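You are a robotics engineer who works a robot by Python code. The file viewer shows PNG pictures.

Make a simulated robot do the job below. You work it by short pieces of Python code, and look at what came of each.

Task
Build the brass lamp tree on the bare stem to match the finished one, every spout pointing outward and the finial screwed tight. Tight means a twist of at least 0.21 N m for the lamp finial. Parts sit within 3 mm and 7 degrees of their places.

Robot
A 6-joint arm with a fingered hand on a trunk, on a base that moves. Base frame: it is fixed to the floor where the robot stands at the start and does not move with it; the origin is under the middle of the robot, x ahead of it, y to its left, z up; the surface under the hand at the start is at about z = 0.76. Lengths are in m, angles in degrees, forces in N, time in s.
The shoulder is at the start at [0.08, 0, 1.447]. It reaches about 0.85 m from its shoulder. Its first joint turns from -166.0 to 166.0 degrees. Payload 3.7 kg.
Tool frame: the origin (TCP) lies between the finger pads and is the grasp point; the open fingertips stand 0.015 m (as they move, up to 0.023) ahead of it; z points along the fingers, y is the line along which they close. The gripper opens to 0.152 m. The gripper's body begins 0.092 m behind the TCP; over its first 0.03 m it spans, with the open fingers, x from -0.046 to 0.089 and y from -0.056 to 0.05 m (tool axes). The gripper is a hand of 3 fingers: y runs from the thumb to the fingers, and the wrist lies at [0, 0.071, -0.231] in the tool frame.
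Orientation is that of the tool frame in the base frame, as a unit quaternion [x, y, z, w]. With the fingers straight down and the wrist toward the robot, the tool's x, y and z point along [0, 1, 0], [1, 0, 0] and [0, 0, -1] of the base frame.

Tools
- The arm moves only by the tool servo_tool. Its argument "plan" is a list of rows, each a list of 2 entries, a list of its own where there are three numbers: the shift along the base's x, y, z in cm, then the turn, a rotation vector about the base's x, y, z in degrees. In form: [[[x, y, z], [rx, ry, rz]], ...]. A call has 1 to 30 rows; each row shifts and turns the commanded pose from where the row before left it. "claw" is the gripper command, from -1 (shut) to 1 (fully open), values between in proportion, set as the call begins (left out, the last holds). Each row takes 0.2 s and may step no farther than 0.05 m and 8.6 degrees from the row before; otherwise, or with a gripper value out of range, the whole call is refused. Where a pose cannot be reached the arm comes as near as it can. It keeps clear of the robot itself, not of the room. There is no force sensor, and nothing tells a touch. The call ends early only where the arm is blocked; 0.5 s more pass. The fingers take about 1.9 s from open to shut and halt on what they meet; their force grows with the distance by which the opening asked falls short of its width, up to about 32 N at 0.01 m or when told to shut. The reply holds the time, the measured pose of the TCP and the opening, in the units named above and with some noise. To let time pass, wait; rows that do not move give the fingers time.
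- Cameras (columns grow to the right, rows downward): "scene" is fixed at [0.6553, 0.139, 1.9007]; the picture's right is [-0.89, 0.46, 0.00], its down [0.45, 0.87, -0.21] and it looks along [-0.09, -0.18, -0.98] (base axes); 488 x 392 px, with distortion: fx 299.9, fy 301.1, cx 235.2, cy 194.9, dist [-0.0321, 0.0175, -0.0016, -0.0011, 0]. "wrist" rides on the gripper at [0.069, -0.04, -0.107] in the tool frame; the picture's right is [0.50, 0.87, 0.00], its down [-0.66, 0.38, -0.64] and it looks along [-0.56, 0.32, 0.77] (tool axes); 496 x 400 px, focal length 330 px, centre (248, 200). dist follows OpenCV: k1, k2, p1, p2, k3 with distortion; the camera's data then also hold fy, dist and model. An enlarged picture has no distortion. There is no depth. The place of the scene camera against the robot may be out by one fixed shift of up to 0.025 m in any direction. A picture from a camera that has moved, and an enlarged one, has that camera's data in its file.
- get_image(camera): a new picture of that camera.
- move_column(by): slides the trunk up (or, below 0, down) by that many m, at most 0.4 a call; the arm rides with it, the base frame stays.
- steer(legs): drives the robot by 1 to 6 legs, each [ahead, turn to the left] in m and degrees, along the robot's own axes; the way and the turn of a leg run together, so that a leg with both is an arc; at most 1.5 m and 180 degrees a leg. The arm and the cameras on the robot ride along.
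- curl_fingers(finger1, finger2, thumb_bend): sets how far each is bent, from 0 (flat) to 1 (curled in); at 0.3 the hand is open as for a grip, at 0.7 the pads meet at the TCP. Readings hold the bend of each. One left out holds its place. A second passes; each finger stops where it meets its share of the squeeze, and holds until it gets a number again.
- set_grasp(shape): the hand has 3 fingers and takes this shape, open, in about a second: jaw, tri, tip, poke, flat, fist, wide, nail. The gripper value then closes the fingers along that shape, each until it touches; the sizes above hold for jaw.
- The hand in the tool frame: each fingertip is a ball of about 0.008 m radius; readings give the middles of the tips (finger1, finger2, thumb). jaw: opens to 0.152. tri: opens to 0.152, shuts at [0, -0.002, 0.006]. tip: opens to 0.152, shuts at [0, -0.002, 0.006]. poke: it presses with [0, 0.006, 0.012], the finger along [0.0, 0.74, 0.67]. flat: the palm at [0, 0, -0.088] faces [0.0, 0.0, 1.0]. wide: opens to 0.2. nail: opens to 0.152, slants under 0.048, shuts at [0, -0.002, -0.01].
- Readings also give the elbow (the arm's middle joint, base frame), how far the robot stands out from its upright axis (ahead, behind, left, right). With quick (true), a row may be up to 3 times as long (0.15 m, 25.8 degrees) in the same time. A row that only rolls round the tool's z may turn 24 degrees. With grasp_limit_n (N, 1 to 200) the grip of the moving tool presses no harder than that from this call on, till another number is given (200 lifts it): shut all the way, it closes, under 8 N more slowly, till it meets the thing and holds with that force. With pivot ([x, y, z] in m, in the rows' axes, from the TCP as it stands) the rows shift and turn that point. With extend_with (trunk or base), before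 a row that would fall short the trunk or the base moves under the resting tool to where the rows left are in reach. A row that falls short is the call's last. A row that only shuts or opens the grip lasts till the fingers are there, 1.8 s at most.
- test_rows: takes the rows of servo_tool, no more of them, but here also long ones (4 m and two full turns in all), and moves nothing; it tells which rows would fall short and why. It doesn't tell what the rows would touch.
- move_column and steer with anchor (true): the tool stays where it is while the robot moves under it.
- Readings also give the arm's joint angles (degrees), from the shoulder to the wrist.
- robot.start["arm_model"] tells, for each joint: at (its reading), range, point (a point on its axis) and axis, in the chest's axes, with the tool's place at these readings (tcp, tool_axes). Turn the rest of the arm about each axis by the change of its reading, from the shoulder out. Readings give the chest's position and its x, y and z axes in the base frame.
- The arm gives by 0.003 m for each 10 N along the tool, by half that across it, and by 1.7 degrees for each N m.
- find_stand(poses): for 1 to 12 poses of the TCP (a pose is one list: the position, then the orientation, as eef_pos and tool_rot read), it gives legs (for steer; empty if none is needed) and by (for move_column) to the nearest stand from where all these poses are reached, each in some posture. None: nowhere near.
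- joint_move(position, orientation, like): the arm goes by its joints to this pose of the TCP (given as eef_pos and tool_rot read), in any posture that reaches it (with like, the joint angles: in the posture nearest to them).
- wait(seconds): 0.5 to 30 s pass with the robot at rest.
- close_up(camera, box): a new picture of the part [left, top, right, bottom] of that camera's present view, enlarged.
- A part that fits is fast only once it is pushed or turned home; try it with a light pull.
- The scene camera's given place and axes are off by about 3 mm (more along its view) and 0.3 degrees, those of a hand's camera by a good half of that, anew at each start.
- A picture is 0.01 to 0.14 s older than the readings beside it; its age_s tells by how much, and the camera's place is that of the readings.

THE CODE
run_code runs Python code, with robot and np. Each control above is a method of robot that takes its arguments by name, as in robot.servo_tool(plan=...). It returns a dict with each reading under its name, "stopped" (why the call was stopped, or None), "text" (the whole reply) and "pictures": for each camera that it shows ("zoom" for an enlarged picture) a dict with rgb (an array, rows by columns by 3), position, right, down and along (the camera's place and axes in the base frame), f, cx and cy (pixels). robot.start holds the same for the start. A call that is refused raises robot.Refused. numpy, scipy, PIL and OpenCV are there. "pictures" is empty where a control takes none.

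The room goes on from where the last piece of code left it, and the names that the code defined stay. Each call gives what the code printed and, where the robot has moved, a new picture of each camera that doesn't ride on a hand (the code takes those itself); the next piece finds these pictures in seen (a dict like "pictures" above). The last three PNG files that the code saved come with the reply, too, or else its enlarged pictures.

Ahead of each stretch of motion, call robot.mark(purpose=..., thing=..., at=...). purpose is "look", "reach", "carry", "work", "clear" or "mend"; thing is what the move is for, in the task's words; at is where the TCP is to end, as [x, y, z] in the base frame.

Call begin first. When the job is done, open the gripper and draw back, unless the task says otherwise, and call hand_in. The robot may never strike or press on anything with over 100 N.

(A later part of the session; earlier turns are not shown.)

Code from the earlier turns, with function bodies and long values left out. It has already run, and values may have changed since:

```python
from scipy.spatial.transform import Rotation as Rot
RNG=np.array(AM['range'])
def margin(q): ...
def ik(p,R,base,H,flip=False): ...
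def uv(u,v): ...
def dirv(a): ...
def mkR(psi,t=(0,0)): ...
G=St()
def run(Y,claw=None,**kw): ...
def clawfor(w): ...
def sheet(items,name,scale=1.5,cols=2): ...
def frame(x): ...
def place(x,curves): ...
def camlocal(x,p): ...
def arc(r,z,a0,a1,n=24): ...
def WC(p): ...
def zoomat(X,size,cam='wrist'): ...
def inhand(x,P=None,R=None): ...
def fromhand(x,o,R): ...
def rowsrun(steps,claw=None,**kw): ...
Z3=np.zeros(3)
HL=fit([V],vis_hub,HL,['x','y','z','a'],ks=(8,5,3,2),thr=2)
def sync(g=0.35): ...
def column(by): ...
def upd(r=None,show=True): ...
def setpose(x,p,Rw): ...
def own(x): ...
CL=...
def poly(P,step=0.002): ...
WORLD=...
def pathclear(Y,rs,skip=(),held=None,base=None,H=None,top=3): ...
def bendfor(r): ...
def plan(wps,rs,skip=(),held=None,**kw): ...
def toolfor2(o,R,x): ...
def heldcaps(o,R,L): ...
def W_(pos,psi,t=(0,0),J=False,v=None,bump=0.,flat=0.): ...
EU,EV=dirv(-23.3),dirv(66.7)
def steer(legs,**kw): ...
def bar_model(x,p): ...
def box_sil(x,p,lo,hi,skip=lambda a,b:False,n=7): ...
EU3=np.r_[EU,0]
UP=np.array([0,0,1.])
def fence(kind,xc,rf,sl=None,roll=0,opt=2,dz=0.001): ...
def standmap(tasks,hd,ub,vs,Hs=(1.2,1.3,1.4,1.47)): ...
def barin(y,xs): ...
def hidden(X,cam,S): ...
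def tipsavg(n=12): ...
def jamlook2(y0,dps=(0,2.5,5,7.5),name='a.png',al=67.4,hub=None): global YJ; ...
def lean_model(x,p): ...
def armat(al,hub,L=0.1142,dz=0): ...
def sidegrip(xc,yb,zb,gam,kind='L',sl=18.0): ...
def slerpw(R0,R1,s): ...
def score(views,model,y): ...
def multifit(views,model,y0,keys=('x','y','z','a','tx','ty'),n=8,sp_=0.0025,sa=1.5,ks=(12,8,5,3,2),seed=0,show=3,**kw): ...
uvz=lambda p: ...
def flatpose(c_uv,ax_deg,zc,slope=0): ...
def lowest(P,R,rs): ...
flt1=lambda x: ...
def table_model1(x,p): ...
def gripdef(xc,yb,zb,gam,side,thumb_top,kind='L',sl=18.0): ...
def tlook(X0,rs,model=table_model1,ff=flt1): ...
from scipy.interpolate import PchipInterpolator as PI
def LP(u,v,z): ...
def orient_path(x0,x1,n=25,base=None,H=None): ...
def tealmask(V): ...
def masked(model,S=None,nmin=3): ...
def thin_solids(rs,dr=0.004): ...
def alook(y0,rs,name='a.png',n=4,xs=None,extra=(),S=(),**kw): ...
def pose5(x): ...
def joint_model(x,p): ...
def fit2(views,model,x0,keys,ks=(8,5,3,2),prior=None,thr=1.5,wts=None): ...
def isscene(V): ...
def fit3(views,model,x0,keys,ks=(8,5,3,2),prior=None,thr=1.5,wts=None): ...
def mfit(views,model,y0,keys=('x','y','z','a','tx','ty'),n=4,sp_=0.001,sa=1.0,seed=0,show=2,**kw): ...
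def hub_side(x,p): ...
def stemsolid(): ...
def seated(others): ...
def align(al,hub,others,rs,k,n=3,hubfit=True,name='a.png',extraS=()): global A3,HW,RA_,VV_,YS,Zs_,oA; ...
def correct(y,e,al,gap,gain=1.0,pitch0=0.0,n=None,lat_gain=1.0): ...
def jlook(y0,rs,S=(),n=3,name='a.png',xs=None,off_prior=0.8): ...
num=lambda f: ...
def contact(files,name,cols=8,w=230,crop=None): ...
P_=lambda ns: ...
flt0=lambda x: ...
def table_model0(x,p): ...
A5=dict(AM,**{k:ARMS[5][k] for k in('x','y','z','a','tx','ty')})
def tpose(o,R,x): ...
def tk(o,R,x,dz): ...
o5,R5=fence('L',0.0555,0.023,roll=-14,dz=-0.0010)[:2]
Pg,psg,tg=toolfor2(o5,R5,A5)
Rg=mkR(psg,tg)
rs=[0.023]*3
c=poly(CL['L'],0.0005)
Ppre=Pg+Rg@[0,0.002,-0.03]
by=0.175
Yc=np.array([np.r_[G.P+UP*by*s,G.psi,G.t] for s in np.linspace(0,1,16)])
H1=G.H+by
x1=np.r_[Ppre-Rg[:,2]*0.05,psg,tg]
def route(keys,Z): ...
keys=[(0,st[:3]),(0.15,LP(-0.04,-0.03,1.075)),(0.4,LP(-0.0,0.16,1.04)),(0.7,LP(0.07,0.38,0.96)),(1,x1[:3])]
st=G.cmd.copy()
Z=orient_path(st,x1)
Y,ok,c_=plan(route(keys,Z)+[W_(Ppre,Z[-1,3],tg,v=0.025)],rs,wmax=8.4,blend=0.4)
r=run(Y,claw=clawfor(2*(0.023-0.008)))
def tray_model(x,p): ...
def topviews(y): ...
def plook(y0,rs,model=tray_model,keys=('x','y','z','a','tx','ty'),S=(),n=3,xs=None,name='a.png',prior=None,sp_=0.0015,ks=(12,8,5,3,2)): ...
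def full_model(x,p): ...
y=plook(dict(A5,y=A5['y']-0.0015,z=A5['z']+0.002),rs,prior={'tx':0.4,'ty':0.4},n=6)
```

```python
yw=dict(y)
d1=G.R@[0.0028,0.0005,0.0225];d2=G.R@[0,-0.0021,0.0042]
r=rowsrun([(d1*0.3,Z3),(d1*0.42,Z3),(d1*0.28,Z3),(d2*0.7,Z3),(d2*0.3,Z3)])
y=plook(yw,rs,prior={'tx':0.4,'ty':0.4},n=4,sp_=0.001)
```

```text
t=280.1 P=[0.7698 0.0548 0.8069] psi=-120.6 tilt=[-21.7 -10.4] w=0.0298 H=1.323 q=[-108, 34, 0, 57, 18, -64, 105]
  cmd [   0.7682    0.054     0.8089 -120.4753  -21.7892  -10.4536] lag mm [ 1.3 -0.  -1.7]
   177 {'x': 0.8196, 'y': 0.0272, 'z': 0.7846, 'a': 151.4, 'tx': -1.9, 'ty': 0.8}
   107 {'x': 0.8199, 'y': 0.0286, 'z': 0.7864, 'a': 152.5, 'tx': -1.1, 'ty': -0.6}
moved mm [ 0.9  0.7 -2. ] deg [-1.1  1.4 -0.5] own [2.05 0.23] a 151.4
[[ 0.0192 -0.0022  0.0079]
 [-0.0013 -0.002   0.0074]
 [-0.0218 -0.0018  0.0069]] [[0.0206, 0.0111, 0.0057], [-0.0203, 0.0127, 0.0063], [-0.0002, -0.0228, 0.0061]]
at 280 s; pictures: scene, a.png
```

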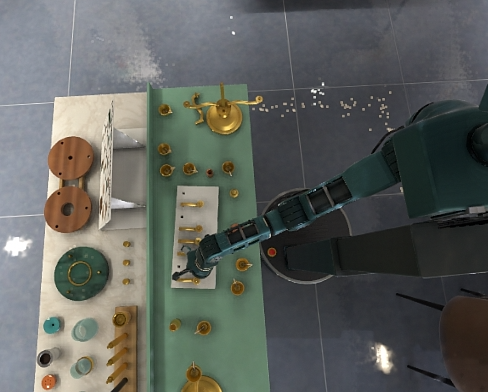

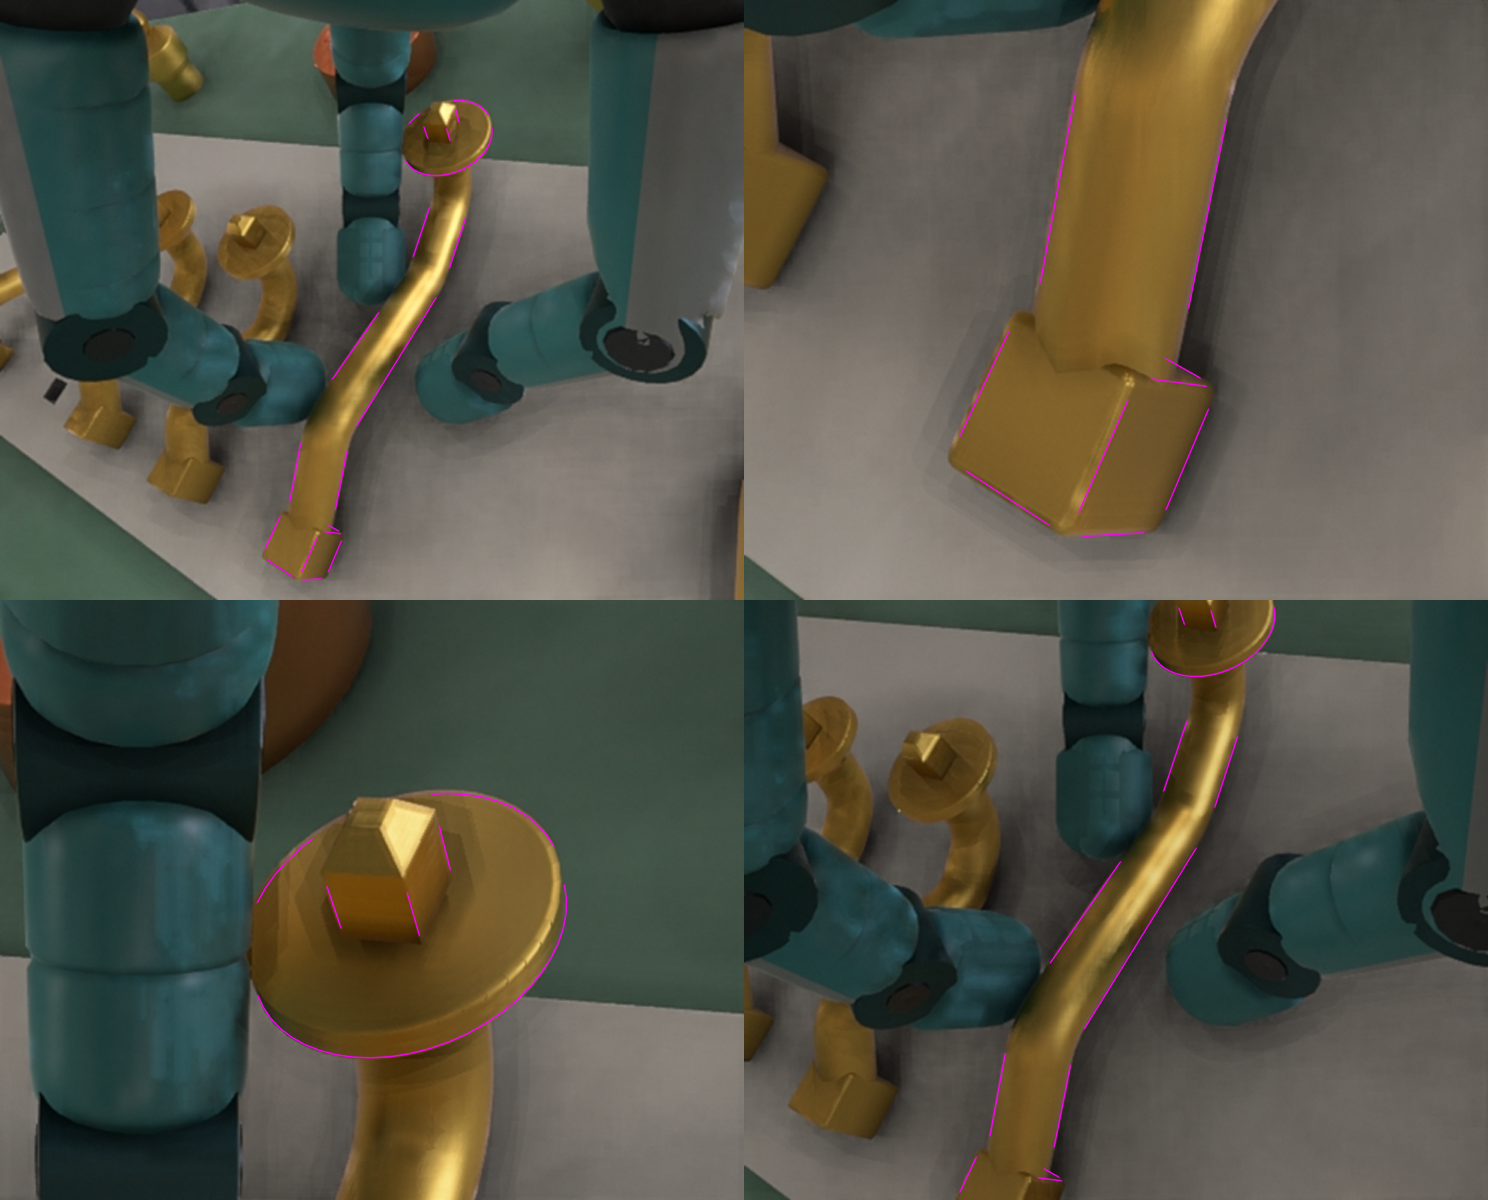

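```python
yw=dict(y)
r=robot.curl_fingers(thumb_bend=bendfor(0.0087));upd(r);print(r['bend'])
y0=dict(yw);p_=frame(yw)[0]+G.R@[0,0.0005,0];y0.update(x=p_[0],y=p_[1],z=p_[2])
rs=[0.025,0.025,0.011];y=plook(y0,rs,n=5,sp_=0.001)
```

```text
t=281.1 P=[0.769  0.0559 0.808 ] psi=-120.2 tilt=[-21.4 -10.4] w=0.0163 H=1.324 q=[-108, 34, 0, 57, 18, -64, 105]
[0.62, 0.61, 0.69]
   171 {'x': 0.8174, 'y': 0.0258, 'z': 0.7857, 'a': 150.5, 'tx': -0.4, 'ty': 0.5}
   170 {'x': 0.8176, 'y': 0.0266, 'z': 0.7873, 'a': 151.2, 'tx': -0.8, 'ty': -1.4}
moved mm [-1.9 -1.   1. ] deg [ 1.5 -0.3 -0.9] own [ 0.58 -0.21] a 150.5
[[ 0.0195  0.0008  0.0083]
 [-0.001   0.0005  0.0076]
 [-0.0215  0.0002  0.0068]] [[0.0215, 0.0118, 0.0064], [-0.0207, 0.0117, 0.0059], [-0.0003, -0.012, 0.0065]]
at 281 s; pictures: scene, a.png
```

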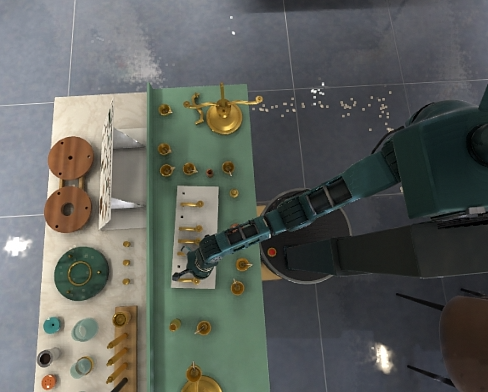

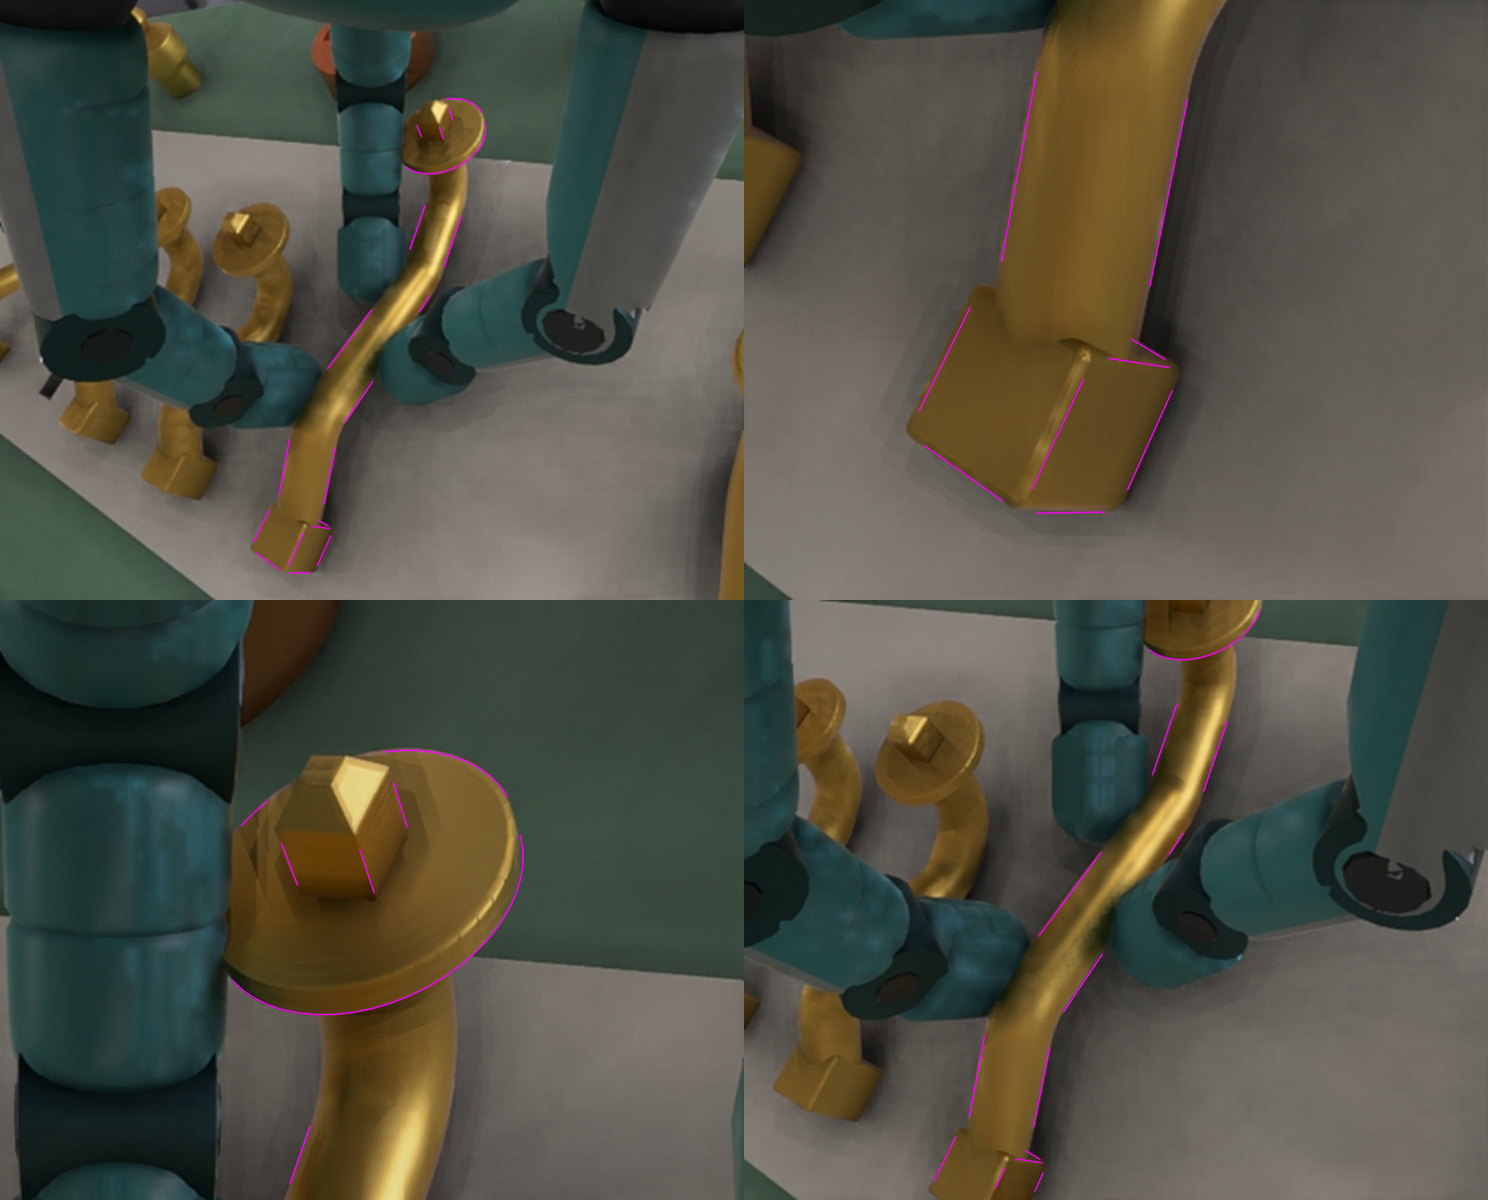

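```python
import inspect
A3=dict(y);oA,RA_=inhand(y);WORLD.pop('arm5',None)
print(oA,RA_.round(3))
robot.mark(purpose='carry',thing='long brass arm',at=[float(v) for v in G.cmd[:3]+UP*0.05])
r=rowsrun([(UP*0.004,Z3),(UP*0.007,Z3),(UP*0.009,Z3),(UP*0.012,Z3),(UP*0.012,Z3),(UP*0.006,Z3)])
print(r['fingertips'])
y0=fromhand(A3,oA,RA_);y=plook(y0,rs,model=full_model)
```

```text
[ 0.0461 -0.0056  0.0398] [[-0.94  -0.024  0.339]
 [ 0.053  0.975  0.215]
 [-0.336  0.22  -0.916]]
t=282.8 P=[0.7667 0.0524 0.8594] psi=-120.6 tilt=[-21.7 -10.2] w=0.0172 H=1.325 q=[-108, 34, 0, 69, 17, -75, 109]
  cmd [   0.7682    0.054     0.8589 -120.4753  -21.7892  -10.4536] lag mm [-1.1 -1.3  0.2]
[[0.0215, 0.0118, 0.0064], [-0.0204, 0.0119, 0.0072], [-0.0003, -0.012, 0.0065]]
   153 {'x': 0.8156, 'y': 0.0236, 'z': 0.8423, 'a': 151.0, 'tx': -0.5, 'ty': -3.5}
   144 {'x': 0.8157, 'y': 0.0238, 'z': 0.8434, 'a': 151.9, 'tx': -2.8, 'ty': -3.0}
moved mm [0.8 1.8 5.1] deg [ 0.1 -4.1  0.9] own [-1.25  3.36] a 151.0
[[ 0.0191  0.001   0.0051]
 [-0.0014  0.0004  0.0056]
 [-0.0219 -0.0001  0.0061]] [[0.0215, 0.0118, 0.0064], [-0.0204, 0.0119, 0.0072], [-0.0003, -0.012, 0.0065]]
at 283 s; pictures: scene, a.png
```

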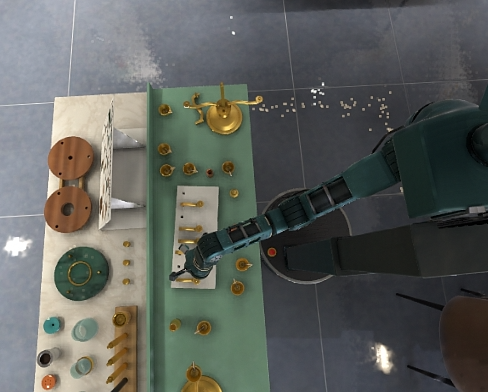

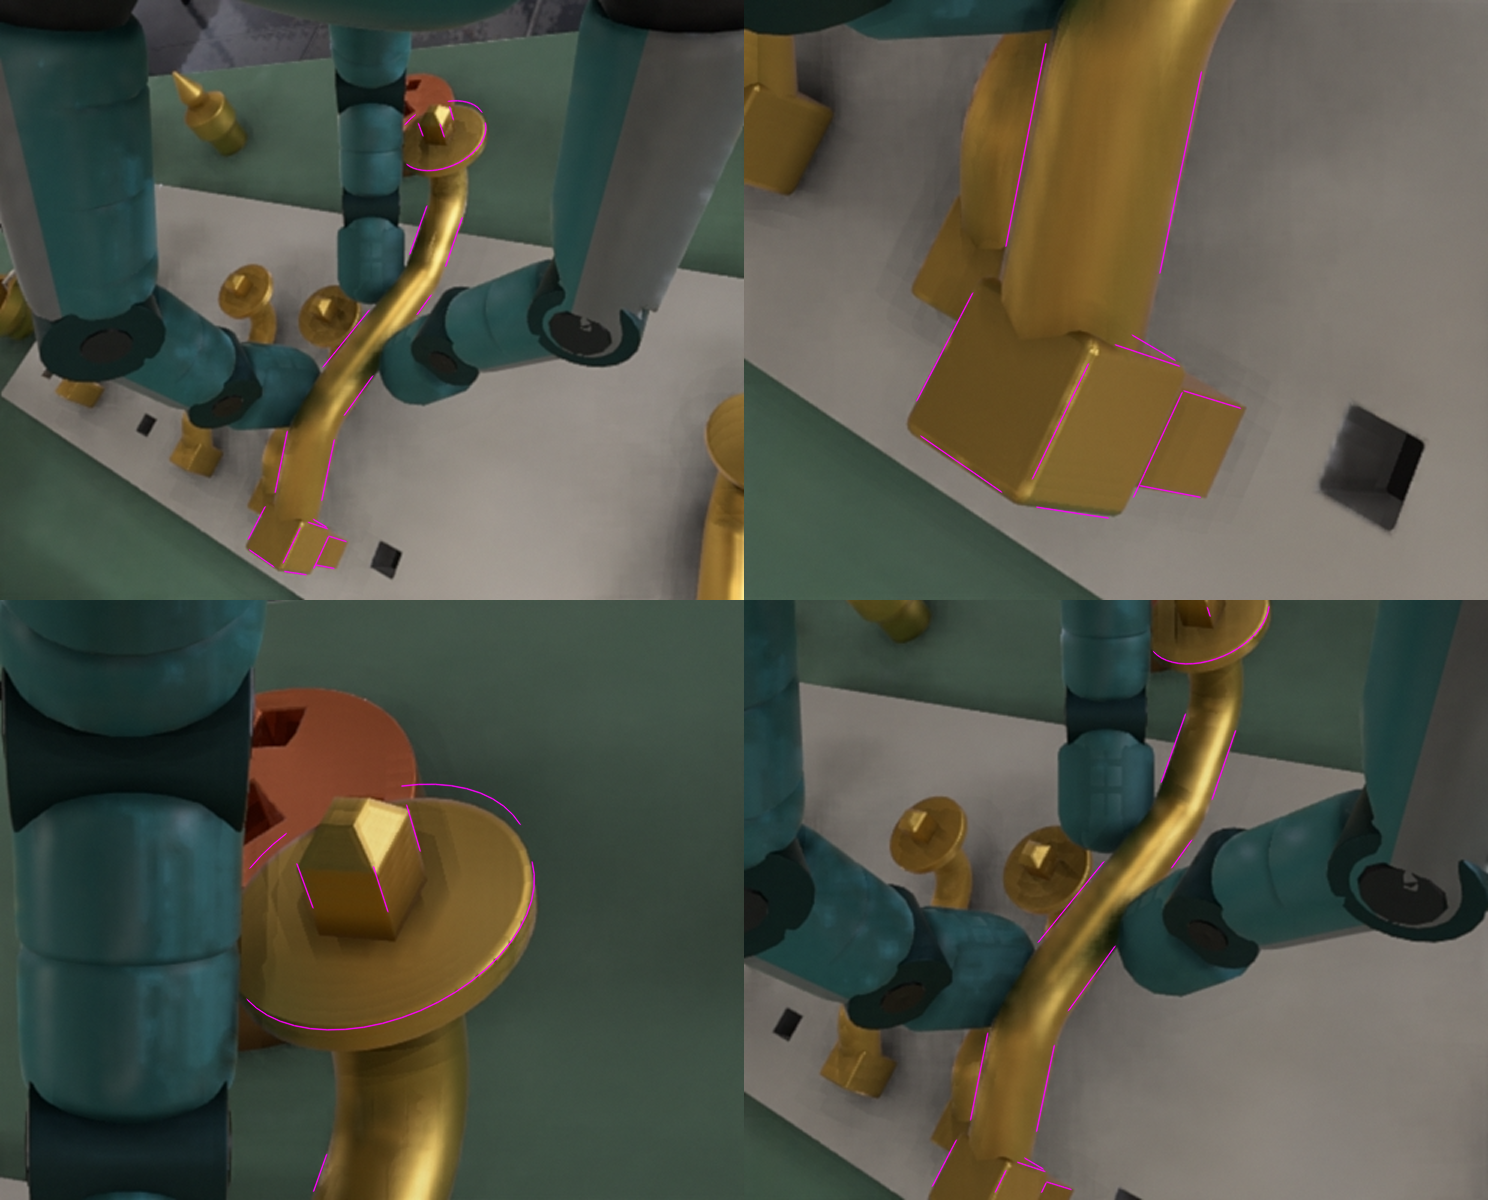

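```python
upd()
Wc=WC(G.W);y0=fromhand(A3,oA,RA_);VV=topviews(y0);m=masked(full_model,thin_solids(rs))
sheet([(Wc,m(y0,Wc))]+[(V,m(y0,V)) for V in VV],'a.png',scale=1.5)
```

```text
t=282.8 P=[0.7667 0.0524 0.8594] psi=-120.6 tilt=[-21.7 -10.2] w=0.0172 H=1.325 q=[-108, 34, 0, 69, 17, -75, 109]
at 283 s; pictures: a.png
```

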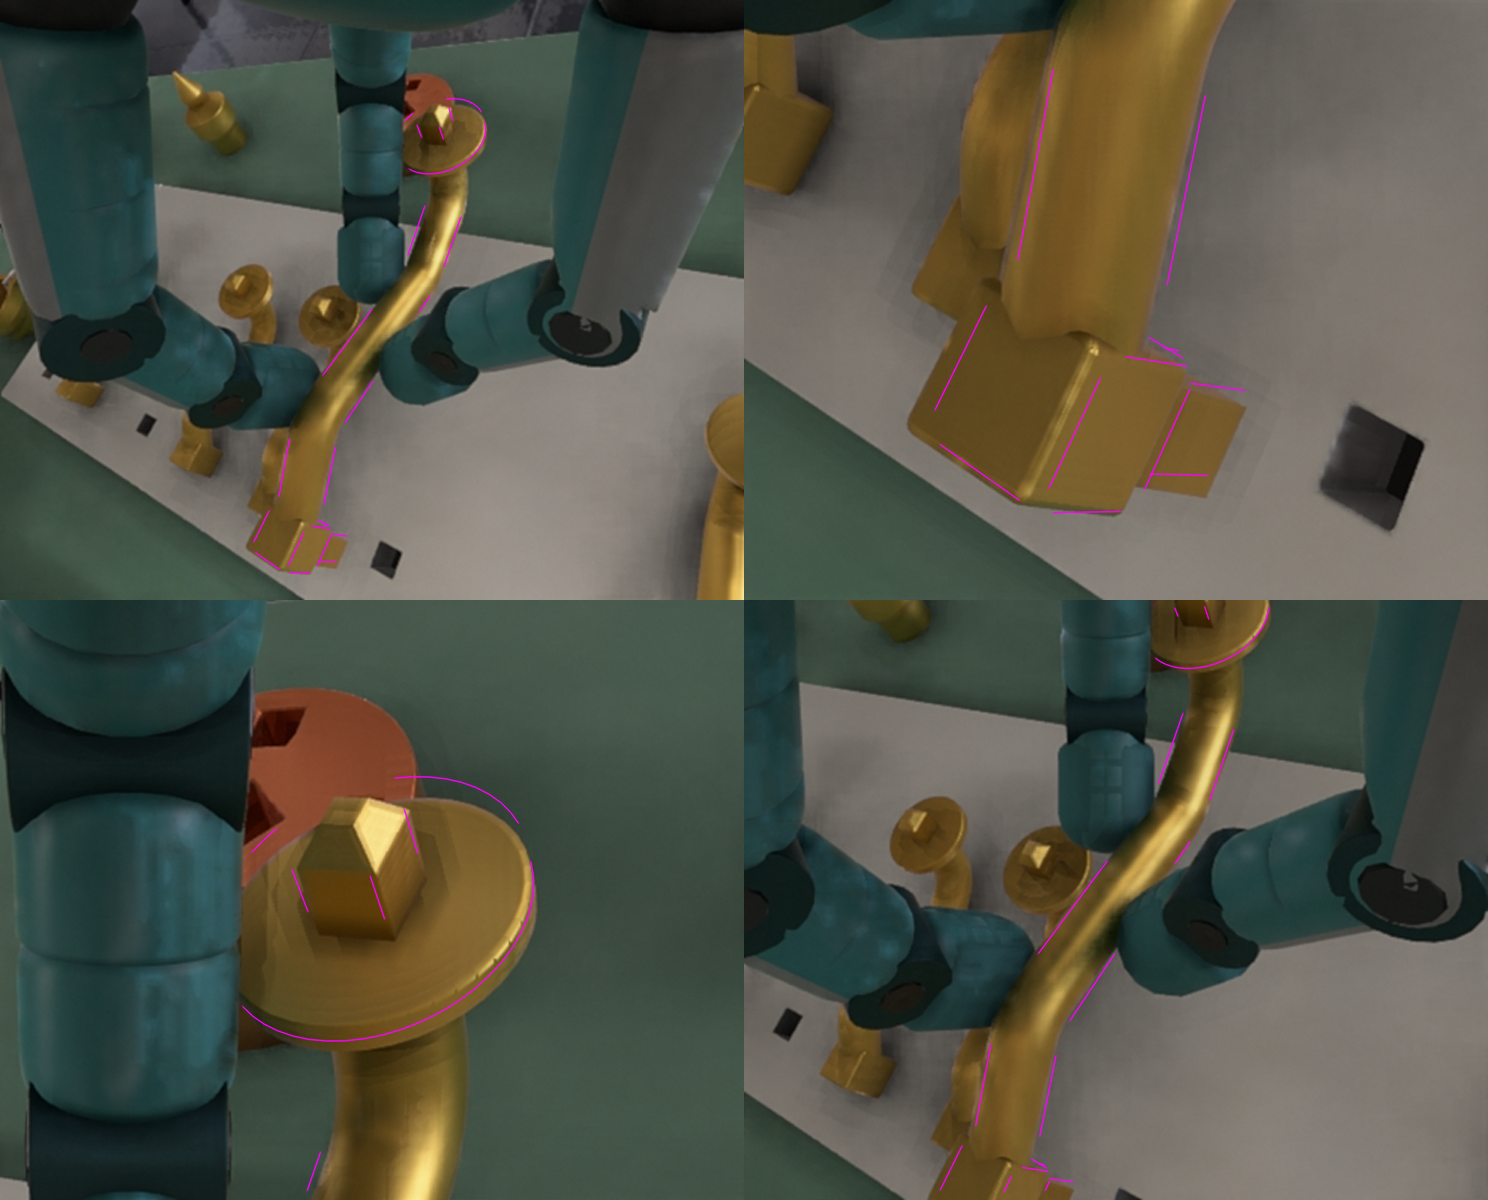

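```python
y1=mfit([Wc]+VV,m,dict(y),n=10,sp_=0.002,sa=1.5,ks=(20,12,8,5,3,2),show=5)
print(own(y1),barin(y1,(0.036,0.0555,0.075)))
sheet([(Wc,m(y1,Wc))]+[(V,m(y1,V)) for V in VV],'a.png',scale=1.5)
```

```text
   194 {'x': 0.8151, 'y': 0.0213, 'z': 0.8394, 'a': 150.1, 'tx': -1.6, 'ty': -1.7}
   166 {'x': 0.8157, 'y': 0.0238, 'z': 0.8435, 'a': 152.4, 'tx': -2.9, 'ty': -3.1}
   154 {'x': 0.8157, 'y': 0.0238, 'z': 0.8436, 'a': 152.0, 'tx': -3.0, 'ty': -3.1}
   151 {'x': 0.8157, 'y': 0.0238, 'z': 0.8435, 'a': 152.0, 'tx': -3.0, 'ty': -3.1}
   150 {'x': 0.8157, 'y': 0.0238, 'z': 0.8435, 'a': 152.0, 'tx': -3.0, 'ty': -3.1}
[0.56 2.33] [[ 0.0192  0.0014  0.0078]
 [-0.0013  0.0008  0.0079]
 [-0.0218  0.0002  0.008 ]]
at 283 s; pictures: a.png
```

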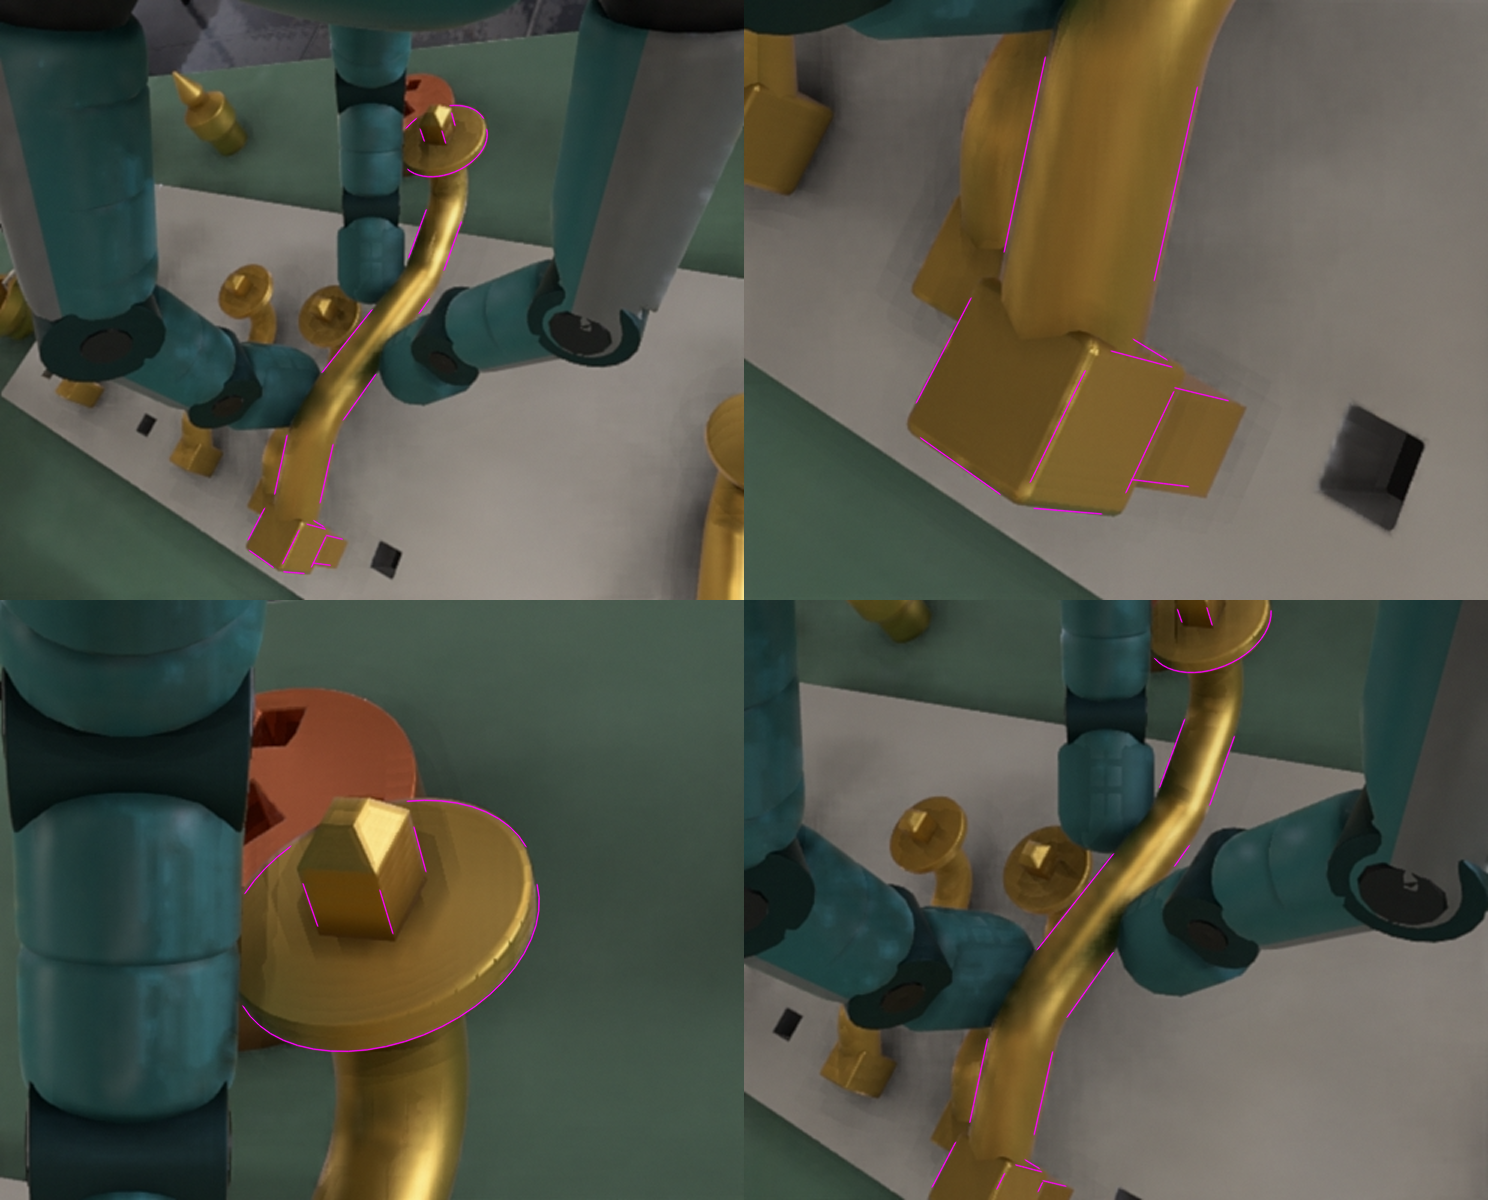

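```python
y=y1;A3=dict(y);oA,RA_=inhand(y);held=heldcaps(oA,RA_,0.1142)
tgt=armat(245.7,HL);Pf,psf,tf=toolfor2(oA,RA_,tgt);print(Pf,uvz(Pf),psf,tf)
tasks={'245':tk(oA,RA_,tgt,0.05)}
for du in (-0.1,0.1):
    for z in (0.96,1.0): tasks[f'du{du} z{z}']=[(np.r_[(Pf+EU3*du)[:2],z],psf,tf)]
standmap(tasks,-111.9,0.144,[-0.35,-0.4,-0.45,-0.5,-0.55,-0.6],Hs=(1.47,))
standmap(tasks,-111.9,0.144,[-0.35,-0.4,-0.45,-0.5,-0.55,-0.6],Hs=(1.4,))
standmap(tasks,-111.9,0.144,[-0.35,-0.4,-0.45,-0.5,-0.55,-0.6],Hs=(1.325,))
print(RNG)
for v in (-0.45,-0.5,-0.55):
    for H in (1.325,1.4,1.47):
        q=ik(Pf,mkR(psf,tf),(*uv(0.144,v),-111.9),H);print(v,H,None if q is None else q.round(0))
```

```text
[ 0.3919 -0.4667  0.8827] u -0.0038 v -0.0770 z 0.8827 -24.78033169481749 [ 10.4232 -19.1399]
heading -111.9 u 0.144    v:     -0.35     -0.40     -0.45     -0.50     -0.55     -0.60
245                            -         -    5@1.47   11@1.47         -         -
du-0.1 z0.96                   -         -         -         -    5@1.47   11@1.47
du-0.1 z1.0                    -         -         -         -         -    4@1.47
du0.1 z0.96               7@1.47   13@1.47         -         -         -         -
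du0.1 z1.0                     -    2@1.47    9@1.47         -         -         -
heading -111.9 u 0.144    v:     -0.35     -0.40     -0.45     -0.50     -0.55     -0.60
245                            -         -         -         -    4@1.40    8@1.40
du-0.1 z0.96                   -         -         -         -         -         -
du-0.1 z1.0                    -         -         -         -         -         -
du0.1 z0.96                    -         -    2@1.40   12@1.40         -         -
du0.1 z1.0                     -         -         -    2@1.40         -         -
heading -111.9 u 0.144    v:     -0.35     -0.40     -0.45     -0.50     -0.55     -0.60
245                            -         -         -         -         -         -
du-0.1 z0.96                   -         -         -         -         -         -
du-0.1 z1.0                    -         -         -         -         -         -
du0.1 z0.96                    -         -         -         -    8@1.32         -
du0.1 z1.0                     -         -         -         -         -         -
[[-164.  164.]
 [ -66.  124.]
 [   0.    0.]
 [   2.  147.]
 [-164.  164.]
 [-115.   55.]
 [-172.  172.]]
-0.45 1.325 [-113.   29.    0.   83.   32. -127.   36.]
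-0.45 1.4 [-113.   28.    0.   70.   28. -114.   27.]
-0.45 1.47 [-113.   30.    0.   50.   25.  -99.   19.]
-0.5 1.325 [-118.   33.    0.   76.   32. -122.   39.]
-0.5 1.4 [-118.   32.    0.   61.   28. -108.   30.]
-0.5 1.47 [-118.   37.    0.   36.   27.  -91.   21.]
-0.55 1.325 [-123.   39.    0.   66.   31. -115.   41.]
-0.55 1.4 [-123.   39.    0.   49.   29. -101.   32.]
-0.55 1.47 None
at 283 s; pictures: none, as the robot has not moved
```

```python
for H in (1.42,1.44,1.46,1.47):
    row=[]
    for v in (-0.48,-0.5,-0.52,-0.54,-0.56):
        b=(*uv(0.144,v),-111.9)
        row.append([round(margin(ik(p,mkR(psf,tf),b,H))) for p in (Pf,Pf+UP*0.05,np.r_[(Pf+EU3*0.08)[:2],0.97])])
    print(H,row)
print(uvz(G.P), np.array(G.base[:2])@EU,np.array(G.base[:2])@EV)
def driveclear(x,b0,b1,H,rs,held,n=30):
    out={}
    for s in np.linspace(0,1,n):
        d=(np.array(b1[:2])-b0[:2])*s;b=(b0[0]+d[0],b0[1]+d[1],b0[2]);xx=np.array(x,float);xx[:2]+=d
        import io,contextlib
        with contextlib.redirect_stdout(io.StringIO()): c=pathclear(np.array([xx,xx]),rs,(),held,b,H)
        for e in c:
            if e[0]<out.get(e[1],(999,))[0]: out[e[1]]=(e[0],e[2],round(s,2))
    print('drive clear',sorted(out.items(),key=lambda t:t[1][0])[:4])
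b1=(*uv(0.144,-0.51),-111.9);dv=np.r_[np.array(b1[:2])-G.base[:2],0]
for du in (0.07,0.08,0.09):
    Pc=np.r_[(Pf+EU3*du)[:2],0.97]-dv
    print(du,margin(ik(Pc,mkR(psf,tf),G.base,1.455)));driveclear(np.r_[Pc,psf,tf],G.base,b1,1.455,rs,held)
```

```text
1.42 [[8, -2, 3], [11, 1, 7], [14, 3, 11], [17, 6, 2], [21, 9, -99]]
1.44 [[13, 2, 8], [16, 5, 12], [19, 7, 7], [22, 10, -99], [9, 14, -99]]
1.46 [[18, 6, 13], [21, 9, 6], [20, 11, -99], [4, 15, -99], [-99, 18, -99]]
1.47 [[21, 8, 13], [22, 11, -99], [12, 14, -99], [-99, 17, -99], [-99, 21, -99]]
u 0.1350 v 0.5480 z 0.8594 0.1426864047552129 0.26962811407201503
0.07 15.129702794461423
drive clear [('stem', (-9.4, 'thp', np.float64(0.9))), ('L337', (34.3, 'held', np.float64(0.97))), ('wall', (246.5, 'held', np.float64(1.0)))]
0.08 -99
drive clear [('stem', (-0.3, 'thp', np.float64(0.9))), ('L337', (37.4, 'held', np.float64(0.97))), ('wall', (237.7, 'held', np.float64(1.0)))]
0.09 -99
drive clear [('stem', (9.4, 'thp', np.float64(0.9))), ('L337', (40.0, 'held', np.float64(0.97))), ('wall', (229.0, 'held', np.float64(1.0)))]
at 283 s; pictures: none, as the robot has not moved
```

```python
b1=(*uv(0.144,-0.505),-111.9);dv=np.r_[np.array(b1[:2])-G.base[:2],0];Hc=1.46
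for a in (245.7,225,200):
  _,ps_,t_=toolfor2(oA,RA_,armat(a,HL))
  for du,vv in ((0.11,-0.09),(0.13,-0.1),(0.11,-0.12)):
    print(a,du,vv,[round(margin(ik(LP(du,vv,z),mkR(ps_,t_),b1,Hc))) for z in (0.96,0.98,1.0,1.02,1.04,1.07)])
# over the top
for vv in (0.0,0.05,0.1,0.15):
    print('over',vv,[round(margin(ik(LP(0,vv,z),mkR(psf,tf),b1,Hc))) for z in (0.96,1.0,1.04,1.07,1.1)])
```

```text
245.7 0.11 -0.09 [-99, -99, -99, -99, 8, 3]
245.7 0.13 -0.1 [-99, -99, -99, -99, -99, -99]
245.7 0.11 -0.12 [-99, -99, -99, 9, 4, -2]
225 0.11 -0.09 [-99, 10, 20, 15, 11, 6]
225 0.13 -0.1 [-99, -99, -99, 14, 15, 9]
225 0.11 -0.12 [13, 19, 14, 10, 7, 2]
200 0.11 -0.09 [24, 31, 27, 23, 20, 15]
200 0.13 -0.1 [8, 21, 28, 26, 22, 17]
200 0.11 -0.12 [31, 27, 23, 19, 16, 11]
over 0.0 [17, 8, 1, -4, -8]
over 0.05 [-99, 15, 11, 5, 1]
over 0.1 [-99, -99, -99, -99, 10]
over 0.15 [-99, -99, -99, -99, -99]
at 283 s; pictures: none, as the robot has not moved
```

```python
_,ps_,t_=toolfor2(oA,RA_,armat(205,HL));dH=Hc-G.H
Pc=LP(0.125,-0.08,1.025);Pr=Pc-dv-UP*dH
Y1,ok,c=plan([W_(G.cmd[:3]+[0,0.005,0.025],G.cmd[3]+5,G.cmd[4:]),W_(Pr,ps_,t_)],rs,held=held)
driveclear(np.r_[Pc-dv,ps_,t_],G.base,b1,Hc,rs,held)
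_,ps2,t2=toolfor2(oA,RA_,armat(240,HL))
wps=[W_(LP(0.04,-0.095,0.955),ps2,t2),W_(Pf+UP*0.04,psf,tf)]
Y2,ok2,c2=plan(wps,rs,held=held,start=np.r_[Pc,ps_,t_],base=b1,H=Hc)
```

```text
rows 9 min margin 25.0 end margin 25.2 max joint step 6.6 max tilt 24.2
  clear mm [(22.7, 'arm7', 'held', 5), (31.0, 'arm4', 'f2t', 1), (49.0, 'spacer', 'held', 9)]
drive clear [('stem', (70.9, 'held', np.float64(0.83))), ('L337', (74.6, 'held', np.float64(0.97))), ('wall', (208.5, 'held', np.float64(0.97)))]
rows 7 min margin 10.3 end margin 11.5 max joint step 7.3 max tilt 21.8
  clear mm [(5.3, 'stem', 'held', 7), (14.1, 'L337', 'held', 7), (14.7, 'hubL', 'held', 7)]
at 283 s; pictures: none, as the robot has not moved
```

```python
robot.mark(purpose='carry',thing='long brass arm',at=[float(v) for v in Pf])
r=run(Y1);sync();print(r['fingertips'])
r=column(dH)
d=float((np.array(b1[:2])-G.base[:2])@dirv(G.base[2]));print(d)
assert abs(r['fingertips'][2][1]+0.012)<0.002
r=steer([[d,0]]);print(r['fingertips'],np.array(G.base[:2])@EU,np.array(G.base[:2])@EV,uvz(G.P))
y0=fromhand(A3,oA,RA_);y=plook(y0,rs,model=full_model,n=4)
```

```text
t=285.2 P=[0.8155 0.1909 0.8884] psi=-65.4 tilt=[ -4.6 -21.3] w=0.015 H=1.325 q=[-115, 50, 0, 44, 31, -90, 64]
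  lag mm/deg [ 1.1 -0.  -0.5] [ 0.05 -0.02  0.02]
[[0.0204, 0.0122, 0.006], [-0.0205, 0.0123, 0.0063], [0.0001, -0.0107, 0.0057]]
t=287.4 P=[0.8141 0.1916 1.0246] psi=-65.7 tilt=[ -4.8 -21.3] w=0.015 H=1.459 q=[-115, 50, 0, 44, 31, -90, 64]
  lag mm/deg [-0.2  0.2 -0.2] [-0.14 -0.09  0.04]
0.7753163953091432
t=292.1 P=[ 0.5247 -0.5274  1.0256] psi=-65.4 tilt=[ -4.5 -21.2] w=0.015 H=1.460 q=[-115, 50, 0, 44, 31, -90, 64]
  base [-0.0527, -0.5278, -111.6] [  -0.05    -0.53  -111.698]
[[0.0204, 0.0122, 0.006], [-0.0205, 0.0123, 0.0063], [0.0001, -0.0107, 0.0057]] 0.1634680823894487 -0.5069876093554125 u 0.1421 v -0.0803 z 1.0256
   37 {'x': 0.5719, 'y': -0.5042, 'z': 1.0049, 'a': -154.1, 'tx': 2.0, 'ty': -1.0}
   32 {'x': 0.5777, 'y': -0.5085, 'z': 1.001, 'a': -156.8, 'tx': -4.5, 'ty': 2.2}
moved mm [-5.1  1.6  1.8] deg [ 1.9 -1.1  0.8] own [-1.36  1.76] a 205.9
[[ 0.0151 -0.0009  0.0053]
 [-0.0054 -0.0015  0.006 ]
 [-0.0259 -0.0021  0.0068]] [[0.0204, 0.0122, 0.006], [-0.0205, 0.0123, 0.0063], [0.0001, -0.0107, 0.0057]]
at 292 s; pictures: scene, a.png
```

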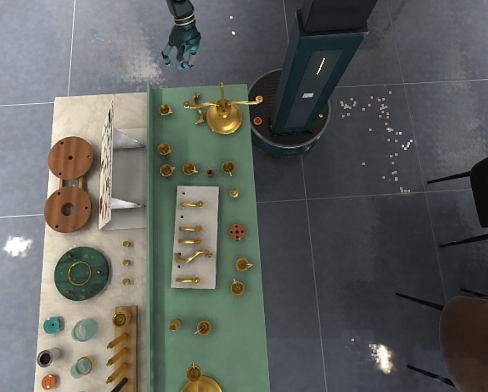

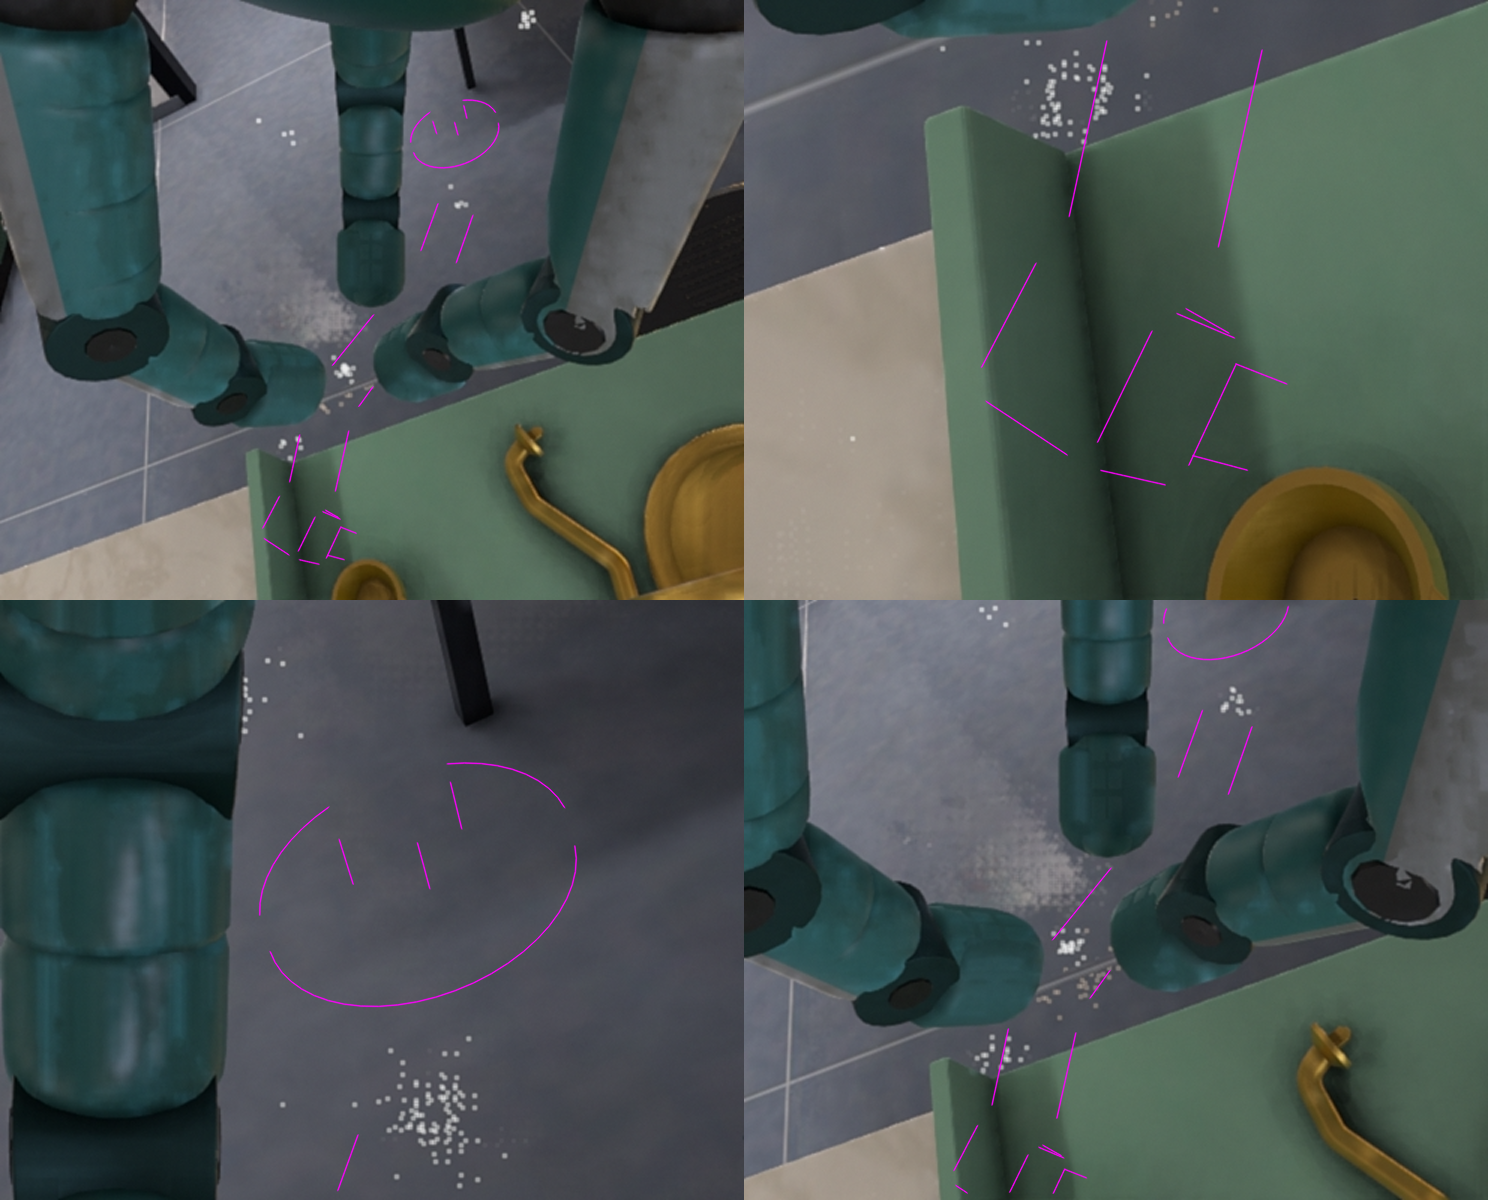

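```python
Z1=zoomat(np.array([0.76,0.03,0.79]),0.22,'scene');Z2=zoomat(np.array([0.72,-0.03,0.79]),0.5,'scene')
sheet([(Z1,[]),(Z2,[])],'a.png',scale=2)
```

```text
at 292 s; pictures: a.png
```

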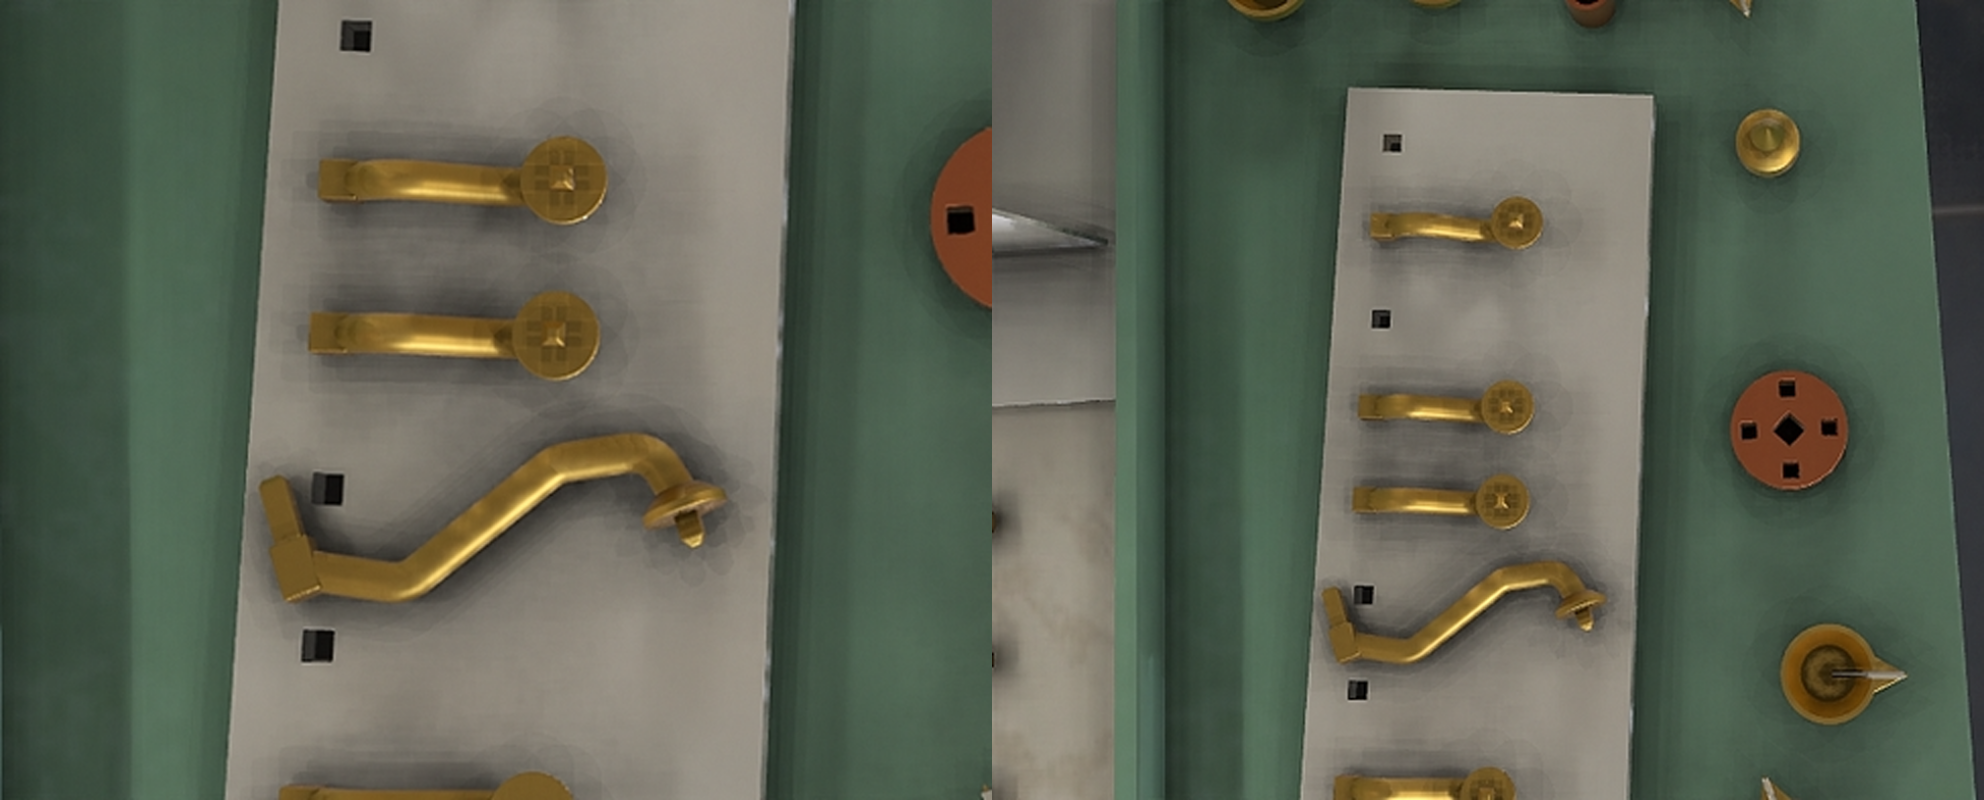

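```python
import linecache,os,re
print(upd.__code__.co_filename, correct.__code__.co_filename, driveclear.__code__.co_filename)
ks_=[k for k in linecache.cache if not k.endswith('.py') or 'piece' in k]
print(len(ks_),ks_[:5],ks_[-5:])
print(sorted(os.listdir('pics'))[-8:], len(os.listdir('pics')))
```

```text
code44 code249 code275
281 ['code0', 'code1', 'code2', 'code3', 'code4'] ['code276', 'code277', 'code278', 'code279', 'code280']
['995_zoom.json', '995_zoom.png', '996_zoom.json', '996_zoom.png', '997_zoom.json', '997_zoom.png', '998_scene.json', '998_scene.png'] 1720
at 292 s; pictures: none, as the robot has not moved
```

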